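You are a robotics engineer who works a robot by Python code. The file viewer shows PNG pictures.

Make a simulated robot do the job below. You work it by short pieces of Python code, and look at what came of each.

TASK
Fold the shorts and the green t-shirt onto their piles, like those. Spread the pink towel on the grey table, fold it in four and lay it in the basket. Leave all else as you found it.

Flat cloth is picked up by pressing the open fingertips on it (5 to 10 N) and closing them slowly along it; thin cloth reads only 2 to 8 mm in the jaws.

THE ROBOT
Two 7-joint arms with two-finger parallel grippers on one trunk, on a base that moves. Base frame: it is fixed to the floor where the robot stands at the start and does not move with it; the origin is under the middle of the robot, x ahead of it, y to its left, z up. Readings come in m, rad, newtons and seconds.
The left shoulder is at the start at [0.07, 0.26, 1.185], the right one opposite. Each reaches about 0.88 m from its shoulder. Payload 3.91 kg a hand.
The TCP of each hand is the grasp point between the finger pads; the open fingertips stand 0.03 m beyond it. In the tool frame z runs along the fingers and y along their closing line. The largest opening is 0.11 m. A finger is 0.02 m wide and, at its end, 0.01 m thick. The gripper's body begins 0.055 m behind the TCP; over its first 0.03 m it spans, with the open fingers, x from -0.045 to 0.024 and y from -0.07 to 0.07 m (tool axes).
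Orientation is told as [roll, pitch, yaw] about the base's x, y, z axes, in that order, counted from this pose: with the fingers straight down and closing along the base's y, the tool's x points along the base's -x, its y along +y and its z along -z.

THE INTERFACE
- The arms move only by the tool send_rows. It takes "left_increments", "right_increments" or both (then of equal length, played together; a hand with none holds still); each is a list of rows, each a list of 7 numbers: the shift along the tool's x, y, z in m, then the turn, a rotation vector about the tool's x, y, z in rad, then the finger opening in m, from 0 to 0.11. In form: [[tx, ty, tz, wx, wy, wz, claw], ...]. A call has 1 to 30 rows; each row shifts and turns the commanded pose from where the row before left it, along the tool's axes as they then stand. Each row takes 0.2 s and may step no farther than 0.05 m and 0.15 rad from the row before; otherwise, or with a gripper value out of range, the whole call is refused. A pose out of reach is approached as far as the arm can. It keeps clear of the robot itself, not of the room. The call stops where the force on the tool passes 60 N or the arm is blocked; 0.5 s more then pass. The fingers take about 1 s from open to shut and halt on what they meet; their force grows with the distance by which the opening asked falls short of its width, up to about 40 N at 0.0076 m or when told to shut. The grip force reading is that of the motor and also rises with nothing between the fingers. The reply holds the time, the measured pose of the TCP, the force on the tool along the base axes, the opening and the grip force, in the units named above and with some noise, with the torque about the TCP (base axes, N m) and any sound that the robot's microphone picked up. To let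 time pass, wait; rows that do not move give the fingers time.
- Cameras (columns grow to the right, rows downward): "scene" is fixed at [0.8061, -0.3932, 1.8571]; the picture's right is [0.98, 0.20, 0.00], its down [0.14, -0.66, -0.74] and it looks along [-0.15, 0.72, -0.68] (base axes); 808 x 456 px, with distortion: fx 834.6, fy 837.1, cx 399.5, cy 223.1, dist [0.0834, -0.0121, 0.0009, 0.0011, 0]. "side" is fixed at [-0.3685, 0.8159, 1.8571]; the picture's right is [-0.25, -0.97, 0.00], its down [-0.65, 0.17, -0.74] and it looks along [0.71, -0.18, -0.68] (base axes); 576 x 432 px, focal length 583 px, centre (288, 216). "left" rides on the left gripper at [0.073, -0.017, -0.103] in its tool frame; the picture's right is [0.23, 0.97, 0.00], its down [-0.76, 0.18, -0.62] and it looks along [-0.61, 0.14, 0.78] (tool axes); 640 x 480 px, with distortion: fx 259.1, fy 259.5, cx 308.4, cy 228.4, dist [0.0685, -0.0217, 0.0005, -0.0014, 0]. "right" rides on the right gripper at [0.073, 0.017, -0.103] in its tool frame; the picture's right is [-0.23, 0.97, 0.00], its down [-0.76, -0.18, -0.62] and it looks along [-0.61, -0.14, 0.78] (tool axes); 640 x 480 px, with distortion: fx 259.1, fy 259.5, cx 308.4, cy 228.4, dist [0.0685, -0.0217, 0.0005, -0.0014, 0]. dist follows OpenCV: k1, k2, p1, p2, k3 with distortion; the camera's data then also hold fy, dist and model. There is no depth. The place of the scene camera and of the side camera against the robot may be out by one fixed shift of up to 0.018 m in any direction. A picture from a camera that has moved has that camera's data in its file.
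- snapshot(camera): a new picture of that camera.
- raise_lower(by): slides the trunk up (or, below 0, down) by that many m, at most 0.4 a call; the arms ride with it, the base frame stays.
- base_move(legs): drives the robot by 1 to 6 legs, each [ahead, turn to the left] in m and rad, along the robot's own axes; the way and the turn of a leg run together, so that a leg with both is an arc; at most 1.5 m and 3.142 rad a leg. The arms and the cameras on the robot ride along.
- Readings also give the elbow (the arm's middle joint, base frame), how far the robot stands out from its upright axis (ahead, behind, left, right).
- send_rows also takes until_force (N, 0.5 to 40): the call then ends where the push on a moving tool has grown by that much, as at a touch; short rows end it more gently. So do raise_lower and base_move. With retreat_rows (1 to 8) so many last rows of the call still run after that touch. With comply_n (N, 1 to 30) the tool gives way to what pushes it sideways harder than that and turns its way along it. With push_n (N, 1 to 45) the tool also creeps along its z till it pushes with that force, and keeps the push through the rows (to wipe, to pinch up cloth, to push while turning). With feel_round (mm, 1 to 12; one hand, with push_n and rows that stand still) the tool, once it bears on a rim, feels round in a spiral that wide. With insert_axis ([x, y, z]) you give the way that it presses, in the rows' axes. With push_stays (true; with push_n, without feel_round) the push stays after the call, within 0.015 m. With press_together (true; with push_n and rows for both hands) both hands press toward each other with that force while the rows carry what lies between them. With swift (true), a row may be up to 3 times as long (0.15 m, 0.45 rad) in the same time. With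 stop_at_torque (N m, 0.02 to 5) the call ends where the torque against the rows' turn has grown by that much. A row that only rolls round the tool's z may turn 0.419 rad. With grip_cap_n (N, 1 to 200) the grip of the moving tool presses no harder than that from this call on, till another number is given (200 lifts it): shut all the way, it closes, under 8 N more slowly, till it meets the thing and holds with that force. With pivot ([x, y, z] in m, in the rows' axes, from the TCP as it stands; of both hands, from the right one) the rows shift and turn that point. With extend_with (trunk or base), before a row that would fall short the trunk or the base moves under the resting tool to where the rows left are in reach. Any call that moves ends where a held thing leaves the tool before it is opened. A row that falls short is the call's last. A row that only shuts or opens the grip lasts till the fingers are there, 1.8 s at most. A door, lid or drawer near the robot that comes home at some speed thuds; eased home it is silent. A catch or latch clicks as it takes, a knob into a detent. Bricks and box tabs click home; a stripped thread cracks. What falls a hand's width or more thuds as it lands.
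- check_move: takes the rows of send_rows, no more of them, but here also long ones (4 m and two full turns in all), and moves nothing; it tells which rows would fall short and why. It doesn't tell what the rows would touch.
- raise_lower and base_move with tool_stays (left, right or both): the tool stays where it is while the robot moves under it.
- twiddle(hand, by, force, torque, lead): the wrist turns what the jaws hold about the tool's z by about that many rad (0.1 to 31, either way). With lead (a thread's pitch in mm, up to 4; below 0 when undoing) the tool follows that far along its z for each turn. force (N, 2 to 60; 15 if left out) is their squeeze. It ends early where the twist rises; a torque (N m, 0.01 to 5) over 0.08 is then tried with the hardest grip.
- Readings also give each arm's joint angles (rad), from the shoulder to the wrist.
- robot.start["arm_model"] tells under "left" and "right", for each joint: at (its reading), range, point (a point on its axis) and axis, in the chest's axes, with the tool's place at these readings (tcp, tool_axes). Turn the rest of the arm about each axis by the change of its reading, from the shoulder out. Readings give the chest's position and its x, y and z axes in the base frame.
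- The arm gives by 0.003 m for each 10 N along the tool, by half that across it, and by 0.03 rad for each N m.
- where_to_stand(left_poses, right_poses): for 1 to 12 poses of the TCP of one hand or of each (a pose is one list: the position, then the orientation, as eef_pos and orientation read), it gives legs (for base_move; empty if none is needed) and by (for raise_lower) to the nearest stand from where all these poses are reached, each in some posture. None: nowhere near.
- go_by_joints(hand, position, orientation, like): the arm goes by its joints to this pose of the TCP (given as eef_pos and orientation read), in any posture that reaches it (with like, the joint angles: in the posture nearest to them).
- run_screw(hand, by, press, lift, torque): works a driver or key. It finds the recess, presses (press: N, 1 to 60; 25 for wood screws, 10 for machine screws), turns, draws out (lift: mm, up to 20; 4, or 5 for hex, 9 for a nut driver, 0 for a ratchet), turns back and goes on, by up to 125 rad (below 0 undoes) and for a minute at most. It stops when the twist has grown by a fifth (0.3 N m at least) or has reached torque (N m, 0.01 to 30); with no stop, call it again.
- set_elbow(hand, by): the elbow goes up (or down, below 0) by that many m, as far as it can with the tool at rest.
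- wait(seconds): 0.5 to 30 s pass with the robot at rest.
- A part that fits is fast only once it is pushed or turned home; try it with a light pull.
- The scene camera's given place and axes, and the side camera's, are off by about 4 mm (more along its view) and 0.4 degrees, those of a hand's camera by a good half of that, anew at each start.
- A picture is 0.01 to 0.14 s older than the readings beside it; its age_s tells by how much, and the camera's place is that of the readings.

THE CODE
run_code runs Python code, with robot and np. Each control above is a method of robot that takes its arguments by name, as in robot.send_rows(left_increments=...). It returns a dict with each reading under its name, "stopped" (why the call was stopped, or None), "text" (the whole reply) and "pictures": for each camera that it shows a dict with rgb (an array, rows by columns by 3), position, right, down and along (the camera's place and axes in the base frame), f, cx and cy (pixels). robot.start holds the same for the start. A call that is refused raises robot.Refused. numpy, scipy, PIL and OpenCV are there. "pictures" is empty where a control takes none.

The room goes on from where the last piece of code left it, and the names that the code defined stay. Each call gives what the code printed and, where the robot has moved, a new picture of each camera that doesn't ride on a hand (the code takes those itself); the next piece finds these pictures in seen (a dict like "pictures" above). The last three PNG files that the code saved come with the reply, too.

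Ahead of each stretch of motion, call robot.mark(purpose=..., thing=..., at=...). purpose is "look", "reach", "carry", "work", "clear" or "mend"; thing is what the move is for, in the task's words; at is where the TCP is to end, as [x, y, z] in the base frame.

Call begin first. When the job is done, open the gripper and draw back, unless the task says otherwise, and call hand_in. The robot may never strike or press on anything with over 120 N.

Request:
begin()

```text
The code runs in /workdir/runs/start0.
time: 0.0
left_eef_pos: [0.4285, 0.4663, 1.0937]
left_orientation: [0.0, 0.0, 0.0]
left_ft_force: [0.0, 0.0, 0.0]
left_ft_torque: [0.0, 0.0, 0.0]
left_opening: 0.11
left_grip_force: 0.1
left_joint angles: [-0.405, 2.283, 0.389, 1.962, -1.187, 0.543, 2.356]
left_elbow: [0.197, 0.539, 1.409]
right_eef_pos: [0.451, 0.0734, 1.0068]
right_orientation: [0.0, 0.002, 0.0]
right_ft_force: [0.0, 0.0, 0.0]
right_ft_torque: [0.0, 0.0, 0.0]
right_opening: 0.11
right_grip_force: 0.1
right_joint angles: [2.231, -0.274, -2.168, 1.648, -0.731, 0.576, -2.737]
right_elbow: [0.363, -0.133, 1.39]
trunk travel left (down, up): [-0.695, 0.245]
robot x, y, heading: [-0.0033, 0.0009, -0.004]
stands out: [0.5, 0.28, 0.62, 0.33]
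chest position: [0.0002, 0.0003, 1.1846]
chest axes: [[1.0, 0.0, -0.0002], [0.0, 1.0, -0.0003], [0.0002, 0.0003, 1.0]]
at 0 s; pictures: scene, side
```

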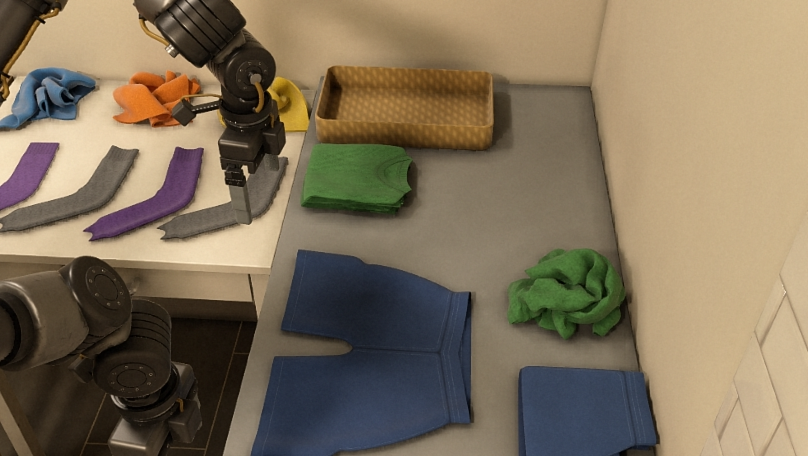

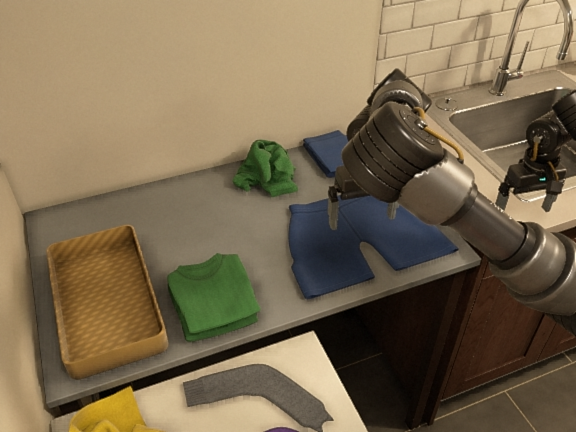

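```python
import numpy as np, cv2, json
from PIL import Image
print(robot.start.keys())
print(robot.start['text'][:3000])
for k,v in robot.start['pictures'].items():
    print(k, {a:(b if a!='rgb' else b.shape) for a,b in v.items()})
print(robot.start['arm_model'])
P={}
for c in ['scene','side','left','right']:
    r=robot.snapshot(camera=c)
    P[c]=r['pictures'][c]
    print(c,{a:(b if a!='rgb' else b.shape) for a,b in P[c].items()})
def save(name,img,s=1):
    im=Image.fromarray(np.asarray(img).astype(np.uint8))
    if s!=1: im=im.resize((int(im.width*s),int(im.height*s)),Image.BICUBIC)
    im.save(name)
save('l.png',P['left']['rgb'],1.6);save('r.png',P['right']['rgb'],1.6);save('sc.png',P['scene']['rgb'],2)
```

```text
dict_keys(['stopped', 'text', 'time', 'left_eef_pos', 'left_orientation', 'left_ft_force', 'left_ft_torque', 'left_opening', 'left_grip_force', 'left_joint angles', 'left_elbow', 'right_eef_pos', 'right_orientation', 'right_ft_force', 'right_ft_torque', 'right_opening', 'right_grip_force', 'right_joint angles', 'right_elbow', 'trunk travel left (down, up)', 'robot x, y, heading', 'stands out', 'chest position', 'chest axes', 'pictures', 'arm_model'])
time: 0.0
left_eef_pos: [0.4285, 0.4663, 1.0937]
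left_orientation: [0.0, 0.0, 0.0]
left_ft_force: [0.0, 0.0, 0.0]
left_ft_torque: [0.0, 0.0, 0.0]
left_opening: 0.11
left_grip_force: 0.1
left_joint angles: [-0.405, 2.283, 0.389, 1.962, -1.187, 0.543, 2.356]
left_elbow: [0.197, 0.539, 1.409]
right_eef_pos: [0.451, 0.0734, 1.0068]
right_orientation: [0.0, 0.002, 0.0]
right_ft_force: [0.0, 0.0, 0.0]
right_ft_torque: [0.0, 0.0, 0.0]
right_opening: 0.11
right_grip_force: 0.1
right_joint angles: [2.231, -0.274, -2.168, 1.648, -0.731, 0.576, -2.737]
right_elbow: [0.363, -0.133, 1.39]
trunk travel left (down, up): [-0.695, 0.245]
robot x, y, heading: [-0.0033, 0.0009, -0.004]
stands out: [0.5, 0.28, 0.62, 0.33]
chest position: [0.0002, 0.0003, 1.1846]
chest axes: [[1.0, 0.0, -0.0002], [0.0, 1.0, -0.0003], [0.0002, 0.0003, 1.0]]
scene {'position': array([ 0.8061, -0.3932,  1.8571]), 'right': array([0.9789, 0.2045, 0.    ]), 'down': array([ 0.1384, -0.6625, -0.7361]), 'along': array([-0.1506,  0.7206, -0.6768]), 'f': 834.6, 'cx': 399.5, 'cy': 223.1, 'fy': 837.1, 'dist': array([ 0.0834, -0.0121,  0.0009,  0.0011,  0.    ]), 'model': 'radial', 'age_s': 0.101, 'rgb': (456, 808, 3)}
right {'position': array([0.3775, 0.0898, 1.1094]), 'right': array([ 0.2259,  0.9741, -0.001 ]), 'down': array([ 0.7626, -0.1763,  0.6223]), 'along': array([ 0.6061, -0.1414, -0.7827]), 'f': 259.1, 'cx': 308.4, 'cy': 228.4, 'fy': 259.5, 'dist': array([ 0.0685, -0.0217,  0.0005, -0.0014,  0.    ]), 'model': 'radial', 'age_s': 0.051, 'rgb': (480, 640, 3)}
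left {'position': array([0.3549, 0.4479, 1.1958]), 'right': array([-2.282e-01,  9.736e-01, -9.000e-04]), 'down': array([0.7615, 0.179 , 0.6229]), 'along': array([ 0.6067,  0.1414, -0.7823]), 'f': 259.1, 'cx': 308.4, 'cy': 228.4, 'fy': 259.5, 'dist': array([ 0.0685, -0.0217,  0.0005, -0.0014,  0.    ]), 'model': 'radial', 'age_s': 0.016, 'rgb': (480, 640, 3)}
side {'position': array([-0.3685,  0.8159,  1.8571]), 'right': array([-0.2452, -0.9695,  0.    ]), 'down': array([-0.6547,  0.1656, -0.7375]), 'along': array([ 0.715 , -0.1809, -0.6753]), 'f': 582.9, 'cx': 288.0, 'cy': 216.0, 'age_s': 0.079, 'rgb': (432, 576, 3)}
{'left': {'at': [-0.40439, 2.28219, 0.38956, 1.96175, -1.1863, 0.54315, 2.3555], 'range': [[-1.15192, 2.96706], [-0.40143, 2.56563], [-2.56563, 2.56563], [0.03491, 2.51327], [-1.46608, 1.46608], [-2.00713, 2.00713], [-3.00197, 3.00197]], 'point': [[0.0698, 0.1875, 0.0001], [0.0698, 0.2598, 0.0002], [0.099, 0.3458, 0.0683], [0.1969, 0.5387, 0.2243], [0.3997, 0.4373, 0.1659], [0.428, 0.4657, 0.0996], [0.4281, 0.4657, 0.0446]], 'axis': [[0.0, -1.0, -0.0003], [0.9194, 0.0001, -0.3932], [-0.2568, -0.7573, -0.6005], [0.0737, 0.6042, -0.7934], [-0.6046, -0.6056, -0.5174], [-0.7076, 0.7066, -0.0004], [-0.0007, -0.0002, 1.0]], 'slides': [False, False, False, False, False, False, False], 'tcp': [0.4282, 0.4657, -0.0904], 'tool_axes': [[-1.0, 0.0001, -0.0007], [0.0001, 1.0, 0.0002], [0.0007, 0.0002, -1.0]]}, 'right': {'at': [2.23088, -0.27349, -2.16735, 1.64794, -0.73094, 0.57578, -2.73633], 'range': [[-1.15192, 2.96706], [-0.40143, 2.56563], [-2.56563, 2.56563], [0.03491, 2.51327], [-1.46608, 1.46608], [-2.00713, 2.00713], [-3.00197, 3.00197]], 'point': [[0.0698, -0.1881, 0.0], [0.0698, -0.2605, 0.0], [0.1561, -0.2298, 0.0671], [0.3628, -0.1336, 0.2055], [0.412, 0.0561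, 0.0775], [0.4508, 0.0728, 0.0124], [0.4507, 0.0728, -0.0426]], 'axis': [[0.0, -1.0, -0.0003], [0.6134, 0.0002, -0.7898], [0.7605, 0.2699, 0.5906], [-0.6272, 0.5408, 0.5605], [0.7712, 0.3305, 0.5441], [-0.3943, 0.919, 0.0005], [-0.0006, 0.0003, -1.0]], 'slides': [False, False, False, False, False, False, False], 'tcp': [0.4506, 0.0729, -0.1776], 'tool_axes': [[-1.0, 0.0, 0.0006], [0.0, 1.0, 0.0003], [-0.0006, 0.0003, -1.0]]}}
scene {'position': array([ 0.8061, -0.3932,  1.8571]), 'right': array([0.9789, 0.2045, 0.    ]), 'down': array([ 0.1384, -0.6625, -0.7361]), 'along': array([-0.1506,  0.7206, -0.6768]), 'f': 834.6, 'cx': 399.5, 'cy': 223.1, 'fy': 837.1, 'dist': array([ 0.0834, -0.0121,  0.0009,  0.0011,  0.    ]), 'model': 'radial', 'age_s': 0.101, 'rgb': (456, 808, 3)}
side {'position': array([-0.3685,  0.8159,  1.8571]), 'right': array([-0.2452, -0.9695,  0.    ]), 'down': array([-0.6547,  0.1656, -0.7375]), 'along': array([ 0.715 , -0.1809, -0.6753]), 'f': 582.9, 'cx': 288.0, 'cy': 216.0, 'age_s': 0.079, 'rgb': (432, 576, 3)}
left {'position': array([0.3549, 0.4479, 1.1958]), 'right': array([-2.282e-01,  9.736e-01, -9.000e-04]), 'down': array([0.7615, 0.179 , 0.6229]), 'along': array([ 0.6067,  0.1414, -0.7823]), 'f': 259.1, 'cx': 308.4, 'cy': 228.4, 'fy': 259.5, 'dist': array([ 0.0685, -0.0217,  0.0005, -0.0014,  0.    ]), 'model': 'radial', 'age_s': 0.016, 'rgb': (480, 640, 3)}
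right {'position': array([0.3775, 0.0898, 1.1094]), 'right': array([ 0.2259,  0.9741, -0.001 ]), 'down': array([ 0.7626, -0.1763,  0.6223]), 'along': array([ 0.6061, -0.1414, -0.7827]), 'f': 259.1, 'cx': 308.4, 'cy': 228.4, 'fy': 259.5, 'dist': array([ 0.0685, -0.0217,  0.0005, -0.0014,  0.    ]), 'model': 'radial', 'age_s': 0.051, 'rgb': (480, 640, 3)}
at 0 s; pictures: l.png, r.png, sc.png
```

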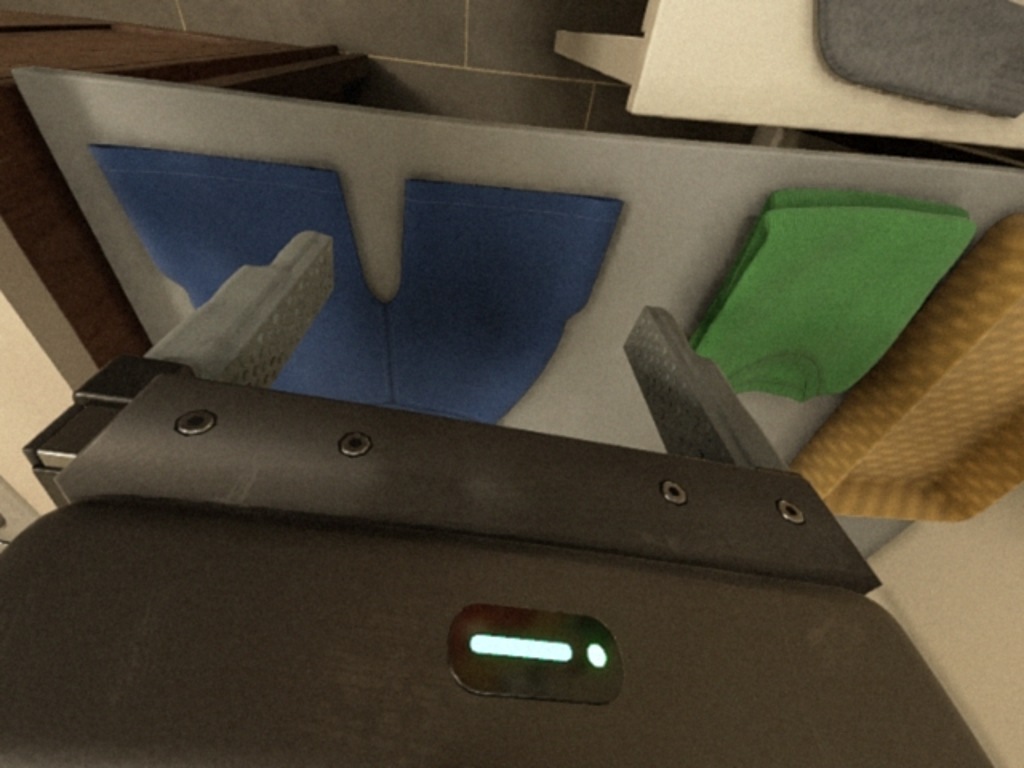

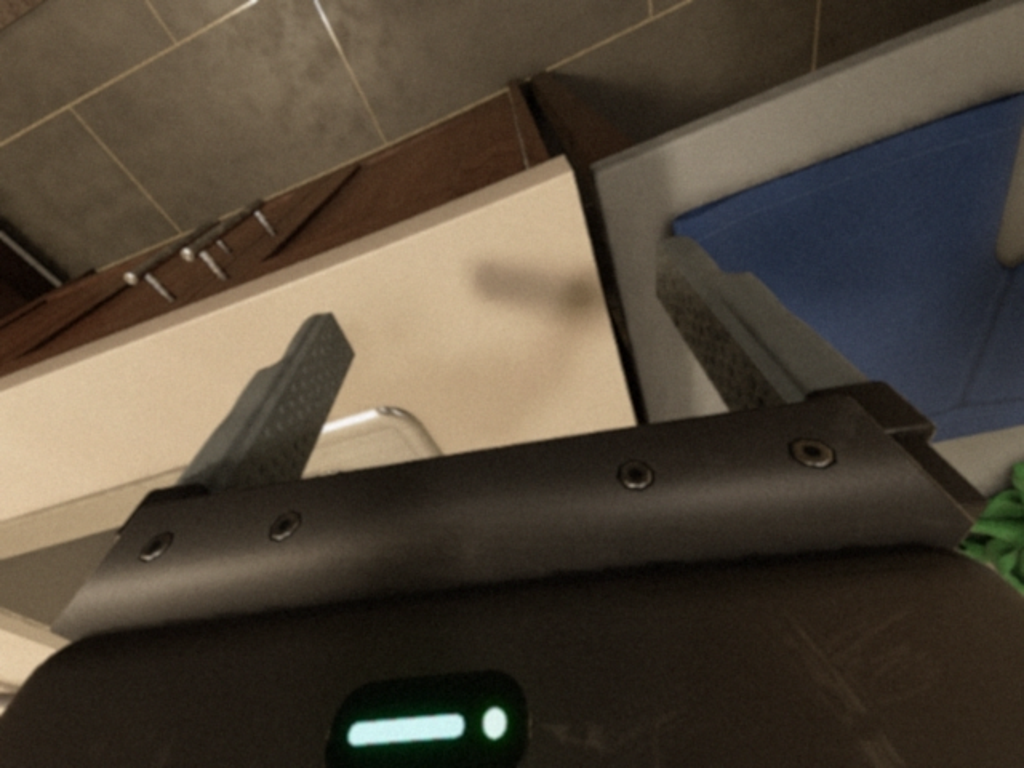

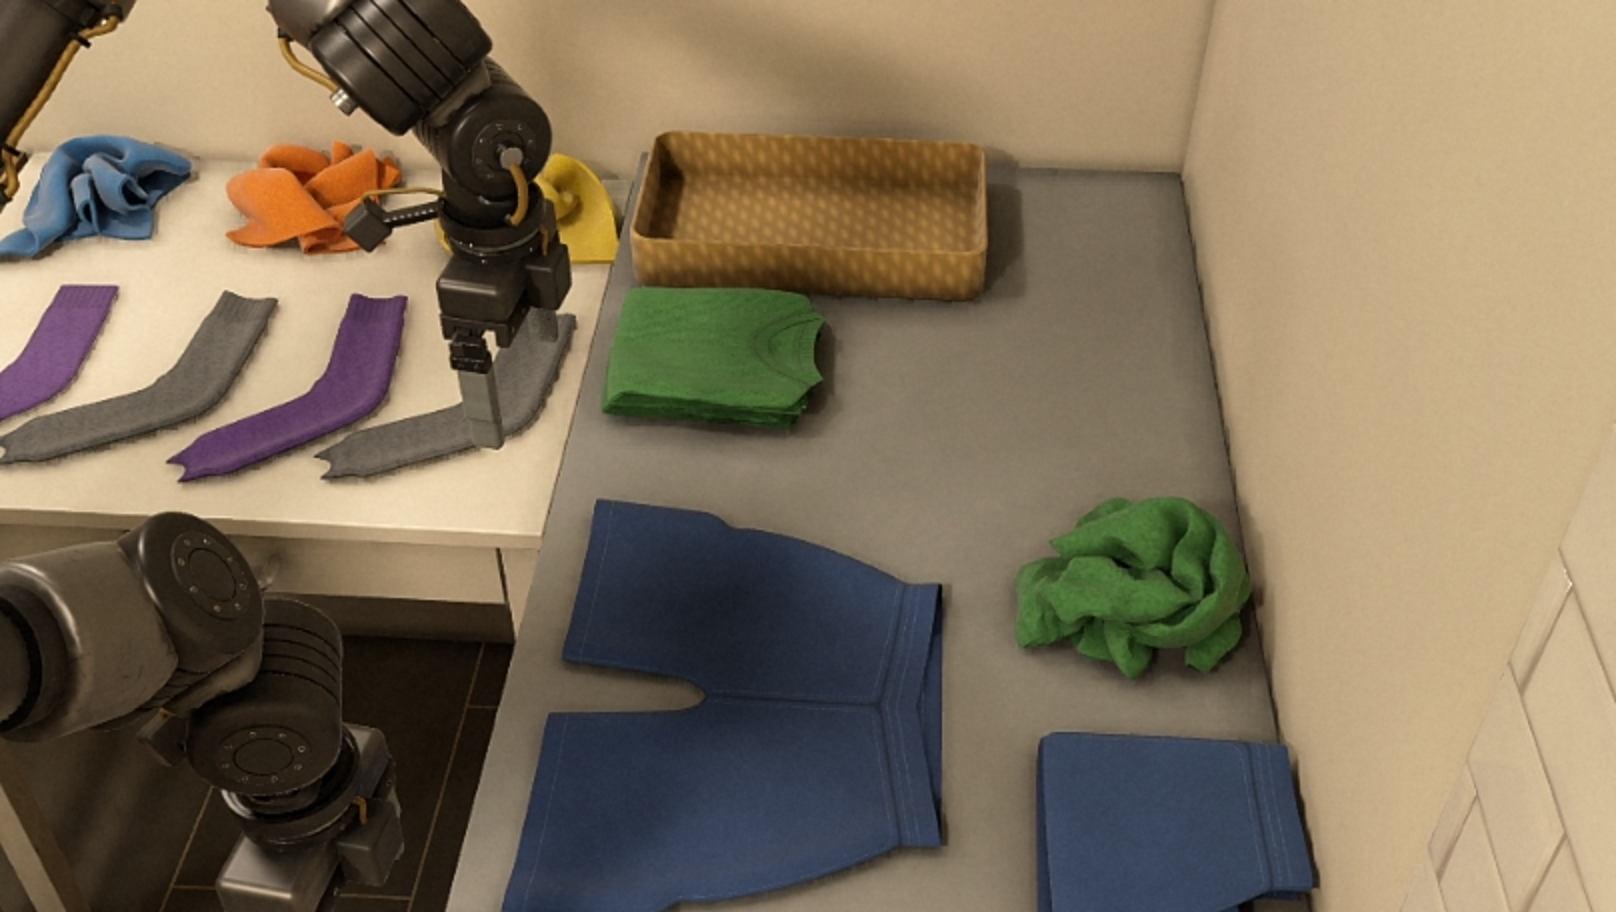

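```python
save('si.png',P['side']['rgb'],2.5)
def K_of(c):
    return np.array([[c['f'],0,c['cx']],[0,c.get('fy',c['f']),c['cy']],[0,0,1.]]), np.array(c.get('dist',np.zeros(5)),float)
def R_of(c): return np.array([c['right'],c['down'],c['along']],float)
def ray(c,uv):
    K,d=K_of(c)
    p=cv2.undistortPointsIter(np.array([[uv]],float),K,d,None,None,(3,100,1e-9))[0,0]
    v=R_of(c).T@np.array([p[0],p[1],1.]); return np.array(c['position'],float), v/np.linalg.norm(v)
def onz(c,uv,z):
    o,v=ray(c,uv); return o+v*(z-o[2])/v[2]
def proj(c,X):
    K,d=K_of(c); X=np.atleast_2d(np.array(X,float))
    Xc=(X-np.array(c['position']))@R_of(c).T
    p,_=cv2.projectPoints(Xc,np.zeros(3),np.zeros(3),K,d)
    return p[:,0]
def tri(*obs):
    A=np.zeros((3,3));b=np.zeros(3);rs=[]
    for c,uv in obs:
        o,v=ray(c,uv);M=np.eye(3)-np.outer(v,v);A+=M;b+=M@o;rs.append((o,M))
    X=np.linalg.solve(A,b)
    return X,[round(float(np.linalg.norm(M@(X-o))),4) for o,M in rs]
np.set_printoptions(precision=4,suppress=True,linewidth=150)
sc,si,L,R=P['scene'],P['side'],P['left'],P['right']
print('far corner',tri((sc,(591,87)),(si,(24,212))))
print('shorts hem L outer',tri((sc,(298,250)),(si,(305,298)),(L,(624/1.6,202/1.6))))
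print('shorts hem L inner',tri((sc,(281.5,329.5)),(si,(374,277)),(L,(406/1.6,181/1.6))))
print('shorts hem R inner',tri((sc,(274,357)),(si,(396,270)),(L,(337/1.6,171/1.6))))
print('shorts hem R outer',tri((si,(458,250)),(L,(90/1.6,145/1.6)),(R,(673/1.6,218/1.6))))
print('crotch',tri((sc,(353,347)),(si,(363,241)),(L,(387/1.6,303/1.6))))
print('table near right',tri((si,(481,262)),(L,(14/1.6,68/1.6)),(R,(594/1.6,168/1.6))))
print('white corner',tri((sc,(271,268)),(si,(314,332)),(L,(629/1.6,111/1.6))))
```

```text
far corner (array([0.8978, 1.2078, 0.8354]), [0.0001, 0.0001])
shorts hem L outer (array([0.4296, 0.5742, 0.8519]), [0.0038, 0.0032, 0.0058])
shorts hem L inner (array([0.4543, 0.4029, 0.8484]), [0.0032, 0.0038, 0.006])
shorts hem R inner (array([0.46  , 0.3489, 0.8498]), [0.0031, 0.0031, 0.0059])
shorts hem R outer (array([0.4908, 0.1764, 0.8444]), [0.005, 0.0026, 0.0028])
crotch (array([0.5696, 0.3922, 0.8489]), [0.0007, 0.0036, 0.0044])
table near right (array([0.4544, 0.1319, 0.8293]), [0.0063, 0.0036, 0.0038])
white corner (array([0.3758, 0.5689, 0.7984]), [0.0042, 0.0044, 0.0065])
at 0 s; pictures: si.png
```

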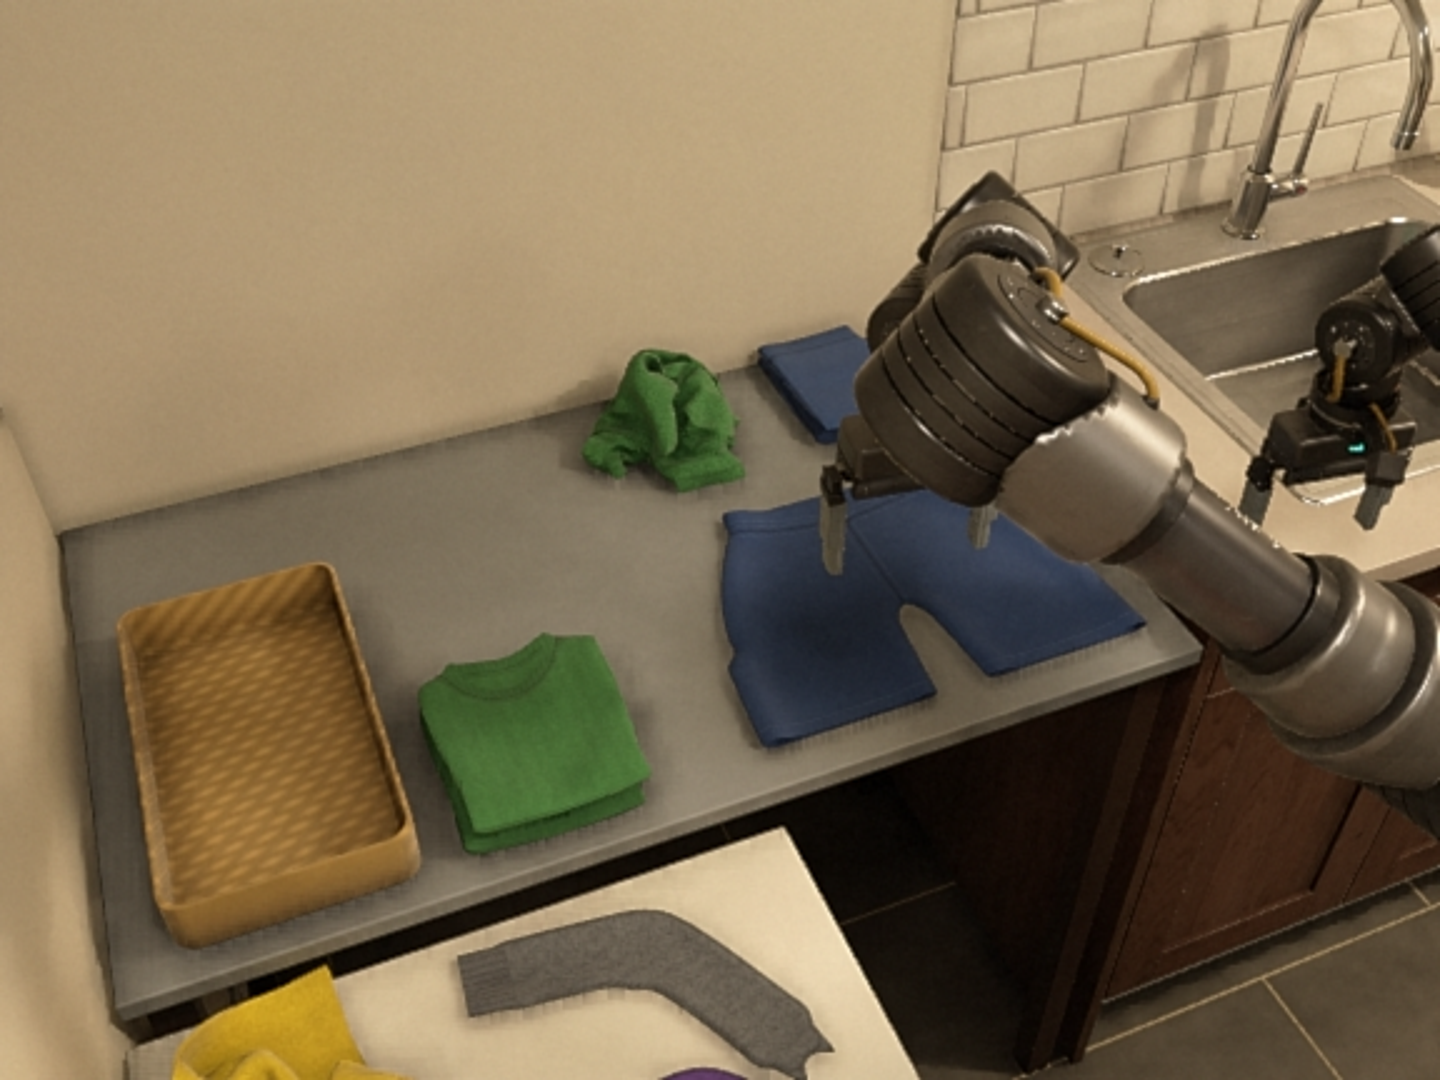

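```python
def topview(c,z,x0=0.25,x1=1.15,y0=0.05,y1=1.3,res=0.001,grid=True,fr=None):
    # image: up = +x, left = +y
    xs=np.arange(x1,x0,-res); ys=np.arange(y1,y0,-res)
    Y,X=np.meshgrid(ys,xs)
    Pts=np.stack([X,Y,np.full_like(X,z)],-1).reshape(-1,3)
    if fr is not None: Pts=fr(Pts)
    K,d=K_of(c)
    Xc=(Pts-np.array(c['position']))@R_of(c).T
    x=Xc[:,0]/Xc[:,2];y=Xc[:,1]/Xc[:,2];r2=x*x+y*y
    k=1+d[0]*r2+d[1]*r2*r2+d[4]*r2**3
    xd=x*k+2*d[2]*x*y+d[3]*(r2+2*x*x); yd=y*k+d[2]*(r2+2*y*y)+2*d[3]*x*y
    u=K[0,0]*xd+K[0,2];v=K[1,1]*yd+K[1,2]
    bad=(Xc[:,2]<0.01)|(r2>3)
    u[bad]=-10;v[bad]=-10
    im=cv2.remap(np.ascontiguousarray(c['rgb']),u.reshape(X.shape).astype(np.float32),v.reshape(X.shape).astype(np.float32),cv2.INTER_CUBIC)
    if grid:
        ov=im.copy()
        st=0.1 if grid is True else grid
        for gx in np.arange(np.ceil(x0/st)*st,x1,st):
            r=int(round((x1-gx)/res));cv2.line(ov,(0,r),(im.shape[1],r),(255,255,255),1)
        for gy in np.arange(np.ceil(y0/st)*st,y1,st):
            q=int(round((y1-gy)/res));cv2.line(ov,(q,0),(q,im.shape[0]),(255,255,255),1)
        im=cv2.addWeighted(im,0.75,ov,0.25,0)
        for gx in np.arange(np.ceil(x0/st)*st,x1,st):
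            r=int(round((x1-gx)/res));cv2.putText(im,'%.2f'%gx,(2,r-2),cv2.FONT_HERSHEY_SIMPLEX,0.45,(255,255,0),1)
        for gy in np.arange(np.ceil(y0/st)*st,y1,st):
            q=int(round((y1-gy)/res));cv2.putText(im,'%.2f'%gy,(q+2,12),cv2.FONT_HERSHEY_SIMPLEX,0.45,(255,255,0),1)
    return im
save('t1.png',topview(sc,0.84));save('t2.png',topview(si,0.84))
save('t3.png',topview(sc,0.80,x0=-0.4,x1=0.6,y0=0.3,y1=1.3))
```

```text
at 0 s; pictures: t1.png, t2.png, t3.png
```

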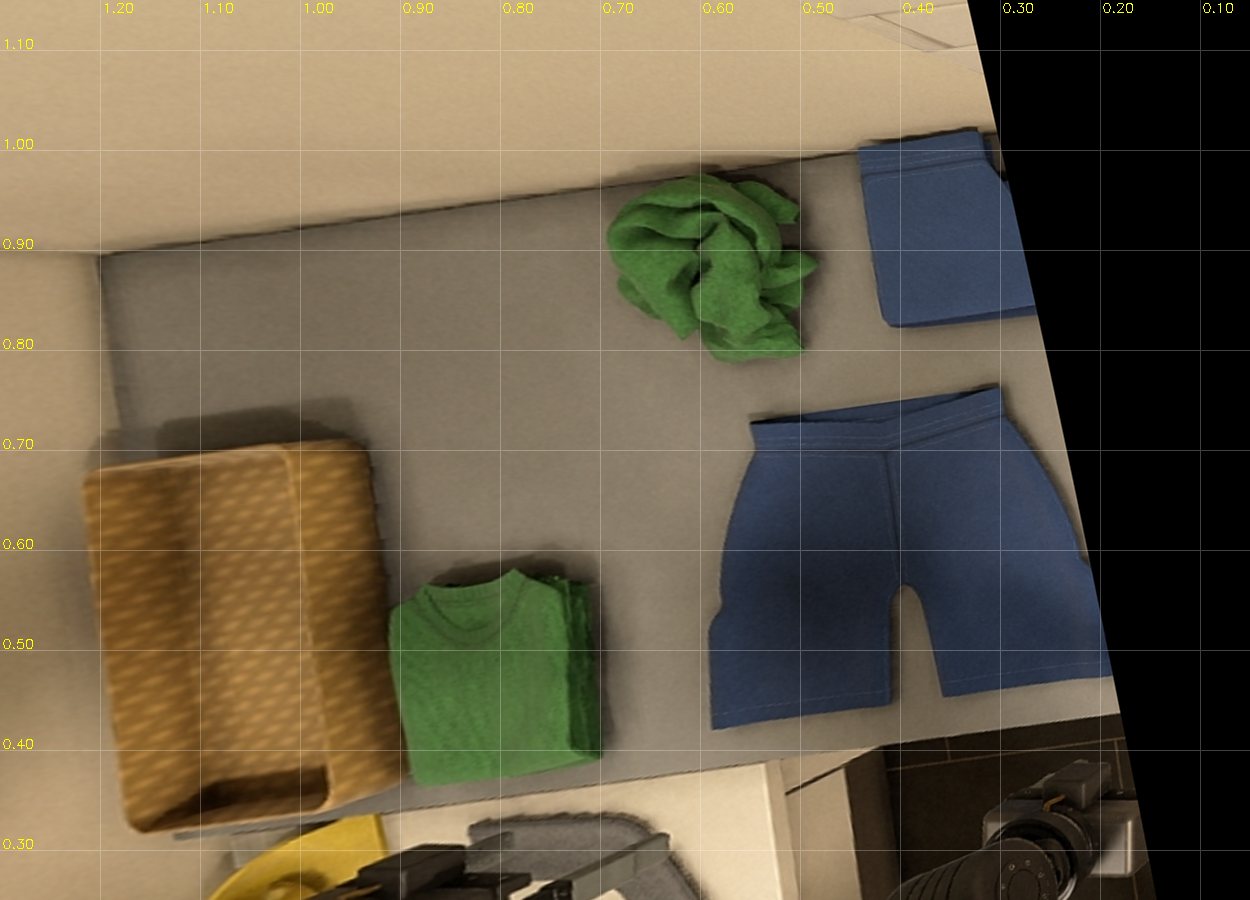

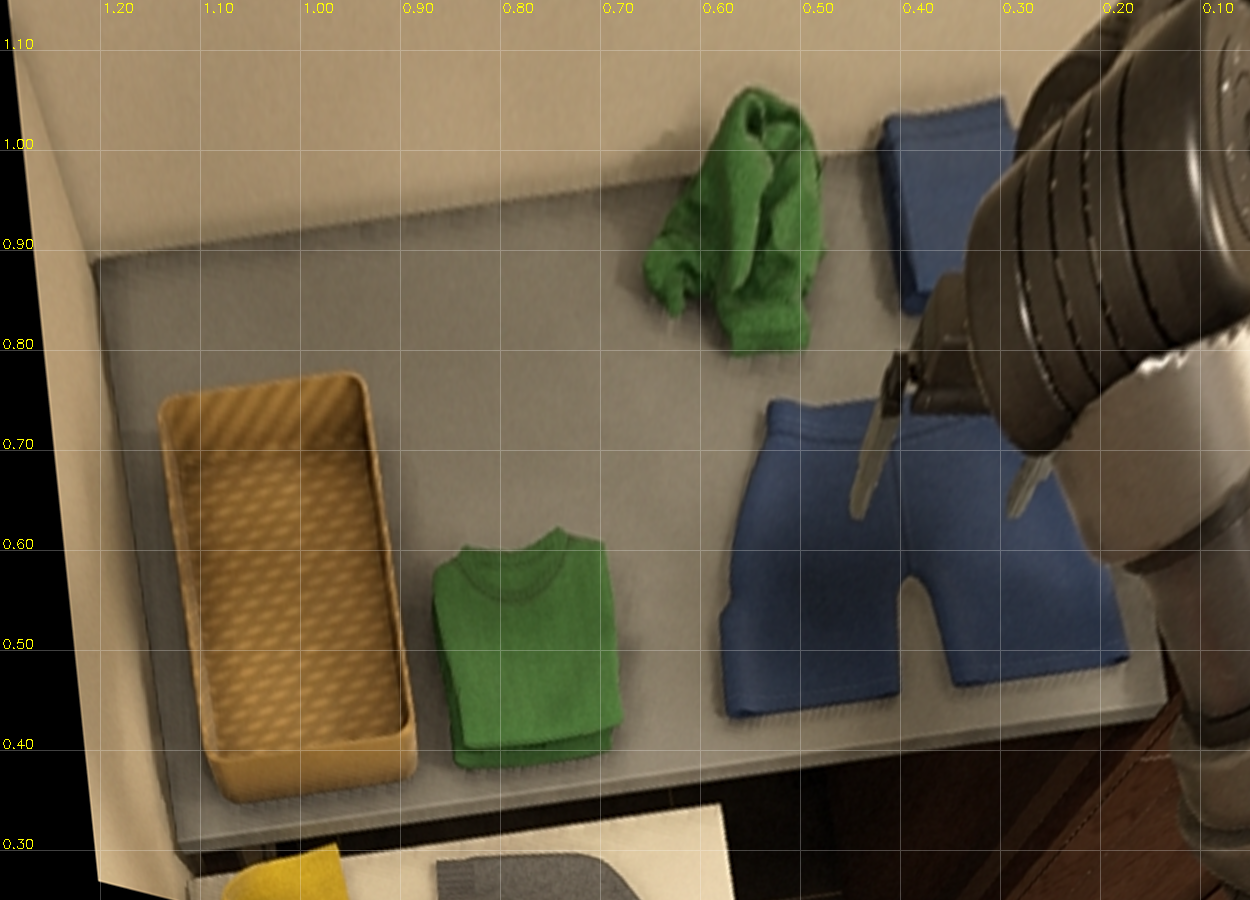

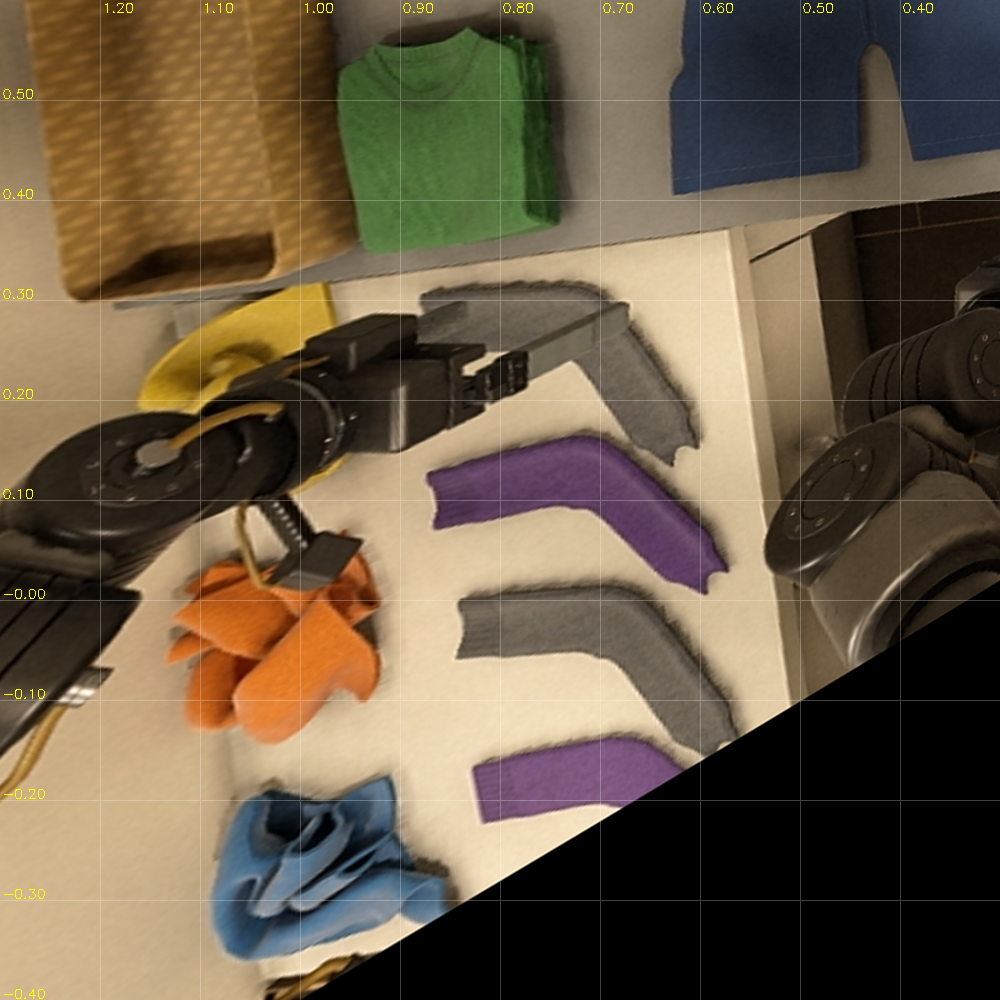

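```python
import time
def avg(c,n=6):
    ims=[]
    for i in range(n):
        p=robot.snapshot(camera=c)['pictures'][c]; ims.append(p['rgb'].astype(np.float32))
    p=dict(p); p['rgb']=np.mean(ims,0).round().astype(np.uint8); return p
def crop(c,u0,v0,u1,v1,s,gam=1.0):
    im=c['rgb'][max(0,v0):v1,max(0,u0):u1].astype(np.float32)/255
    im=cv2.resize(im,None,fx=s,fy=s,interpolation=cv2.INTER_CUBIC).clip(0,1)**gam
    return (im*255).astype(np.uint8)
sc=avg('scene');si=avg('side')
def hcat(ims):
    h=max(i.shape[0] for i in ims); return np.hstack([np.pad(i,((0,h-i.shape[0]),(0,4),(0,0))) for i in ims])
def vcat(ims):
    w=max(i.shape[1] for i in ims); return np.vstack([np.pad(i,((0,4),(0,w-i.shape[1]),(0,0))) for i in ims])
save('a.png',hcat([crop(sc,505,350,675,456,6,0.7),crop(si,290,120,360,190,8,0.7)]))
save('b.png',hcat([crop(sc,290,130,425,225,6,0.7),crop(si,160,245,270,350,6,0.7)]))
save('c.png',hcat([crop(sc,495,235,640,350,6,0.7),crop(si,225,130,305,205,8,0.7)]))
```

```text
at 0 s; pictures: a.png, b.png, c.png
```

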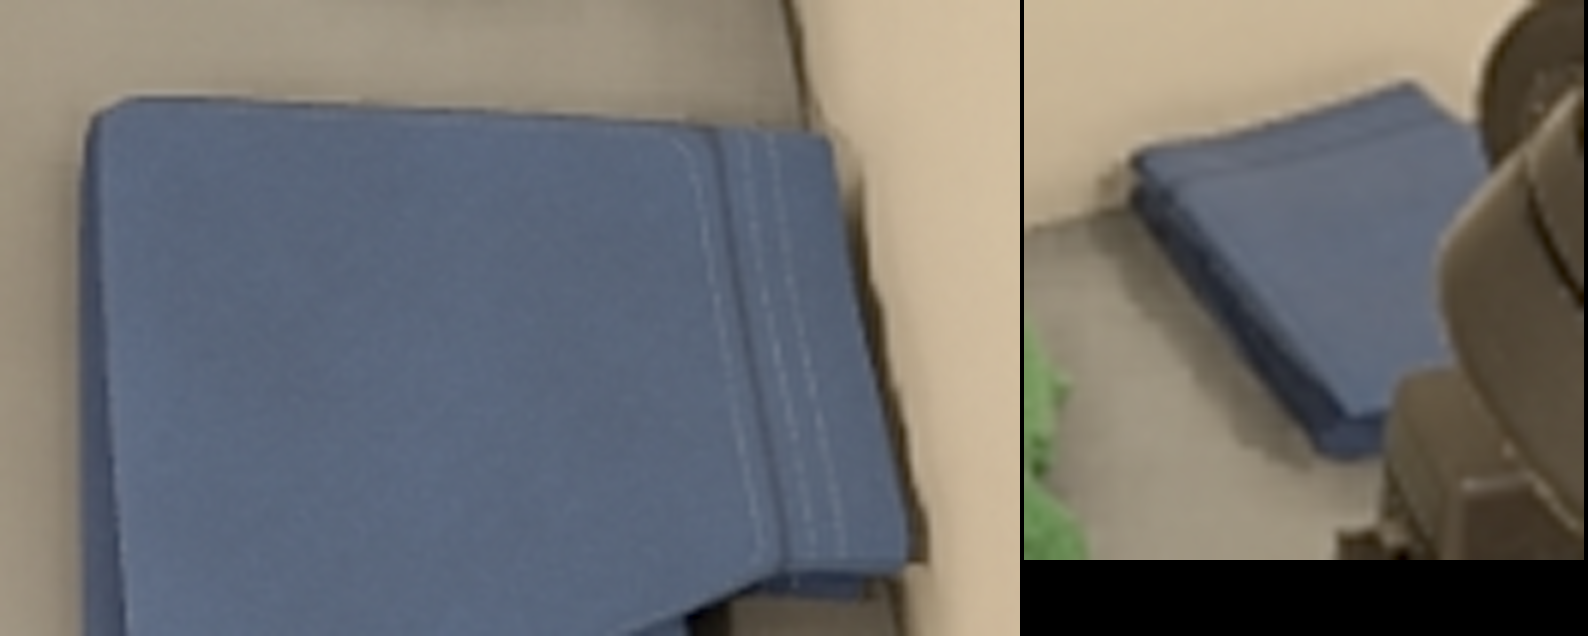

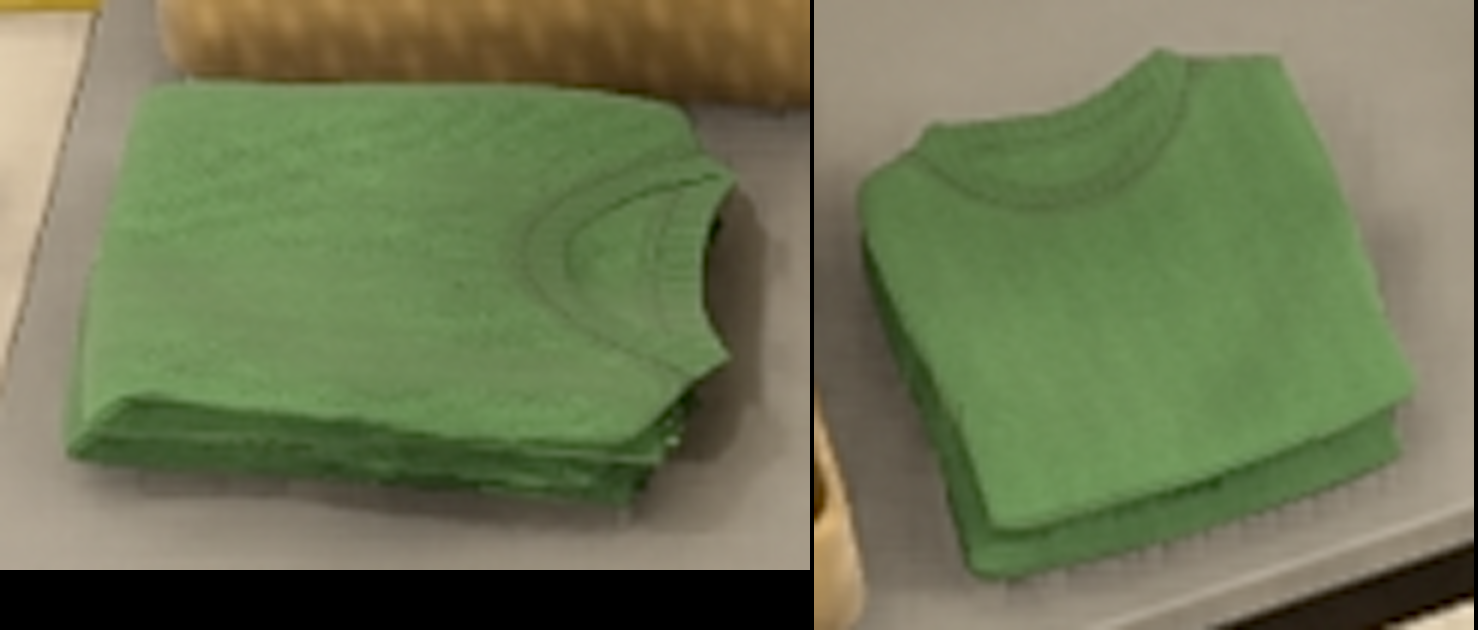

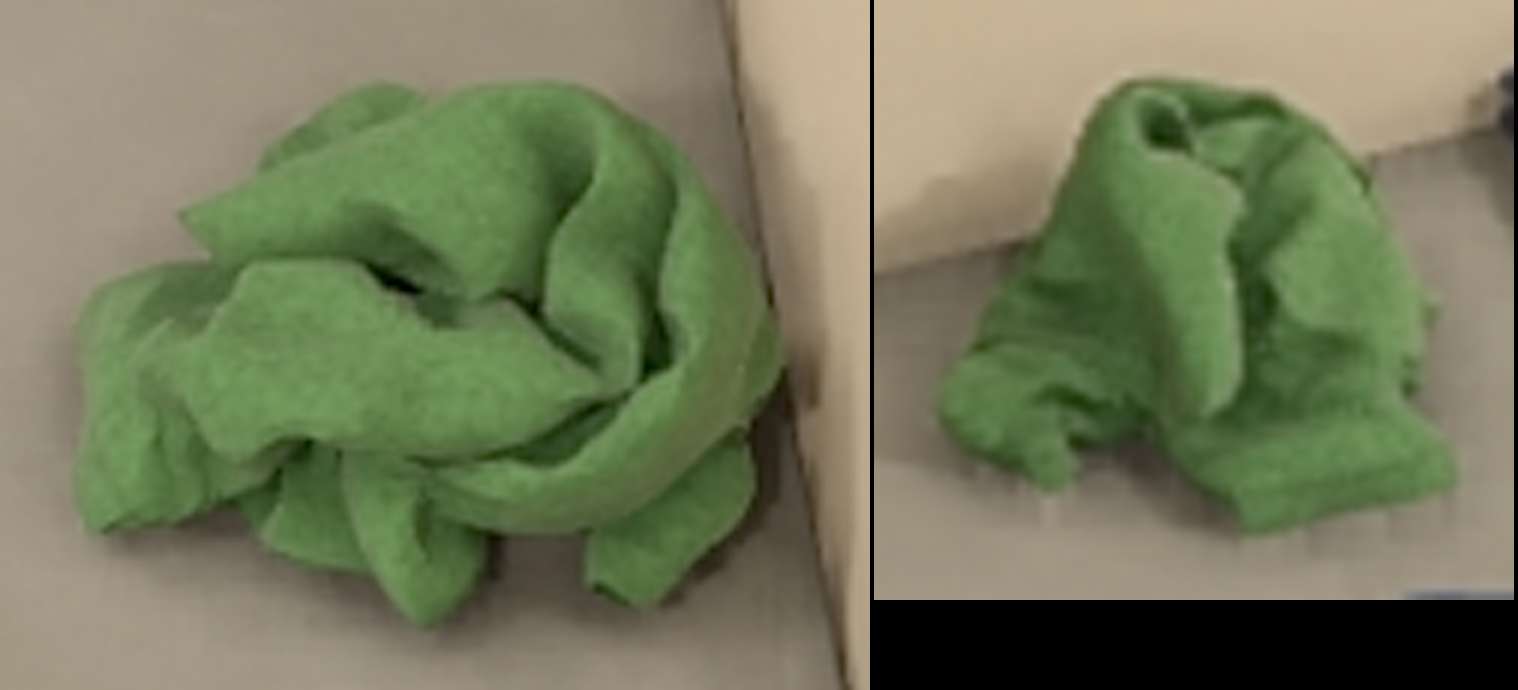

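```python
from scipy.spatial.transform import Rotation as Rot
R0=np.diag([-1.,1,-1])
def ori2R(o): return Rot.from_euler('xyz',o).as_matrix()@R0
def R2ori(R): return Rot.from_matrix(R@R0.T).as_euler('xyz')
ST=robot.start
def tips(st,h):
    p=np.array(st[h+'_eef_pos']);R=ori2R(st[h+'_orientation']);w=st[h+'_opening']/2
    return np.array([p+R@np.array([x,s*y,0.03]) for s in(1,-1) for y in (w,w+0.01) for x in(-.01,.01)])
def draw(c,pts,u0,v0,u1,v1,s,gam=0.8):
    im=crop(c,u0,v0,u1,v1,s,gam).copy()
    for q in proj(c,pts):
        cv2.circle(im,(int((q[0]+.5-u0)*s),int((q[1]+.5-v0)*s)),2,(255,0,0),-1)
    return im
save('a.png',hcat([draw(sc,tips(ST,'left'),215,140,300,235,7),draw(si,np.vstack([tips(ST,'left'),tips(ST,'right')]),320,180,570,240,4)]))
TH=np.radians(7.7);TO=np.array([0.445,0.135,0]);RT=Rot.from_euler('z',TH).as_matrix()
def T2B(p): return np.asarray(p,float)@RT.T+TO
def B2T(p): return (np.asarray(p,float)-TO)@RT
for n,a,b in [('shpile far L',(505+835/6,350+135/6),(290+(1135-1024)/8,120+155/8)),('shpile far R',(505+905/6,350+565/6),(290+(1410-1024)/8,120+85/8)),('shpile near L top',(505+125/6,350+103/6),(290+(1350-1024)/8,120+412/8)),
  ('gp collar R',(290+728/6,130+358/6),(160+(1160-814)/6,245+48/6)),('gp collar L',(290+737/6,130+182/6),(160+(930-814)/6,245+125/6)),('gp sh R',(290+625/6,130+440/6),(160+(1280-814)/6,245+57/6)),('gp near R',(290+85/6,130+430/6),(160+(1415-814)/6,245+390/6)),('gp near L',(290+145/6,130+92/6),(160+(1000-814)/6,245+520/6))]:
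    X,e=tri((sc,np.array(a)-.5),(si,np.array(b)-.5));print(n,X,B2T(X),e)
save('b.png',topview(sc,0.84,-0.1,0.7,-0.1,1.1,0.0008,fr=T2B))
save('c.png',crop(sc,0,250,270,456,5,0.55))
```

```text
shpile far L [0.9993 0.4234 0.8638] [0.5879 0.2115 0.8638] [0.0004, 0.0004]
shpile far R [1.0157 0.3092 0.8621] [0.5889 0.0962 0.8621] [0.0029, 0.0029]
shpile near L top [0.83   0.3936 0.8669] [0.4162 0.2046 0.8669] [0.0009, 0.0009]
gp collar R [0.5892 0.7444 0.8758] [0.2245 0.5846 0.8758] [0.0003, 0.0003]
gp collar L [0.5744 0.8354 0.871 ] [0.2221 0.6768 0.871 ] [0.0002, 0.0002]
gp sh R [0.5681 0.6995 0.879 ] [0.1976 0.543  0.879 ] [0.0013, 0.0013]
gp near R [0.4056 0.6819 0.8684] [0.0343 0.5473 0.8684] [0.0007, 0.0007]
gp near L [0.3802 0.833  0.8772] [0.0293 0.7004 0.8772] [0.0007, 0.0007]
at 0 s; pictures: a.png, b.png, c.png
```

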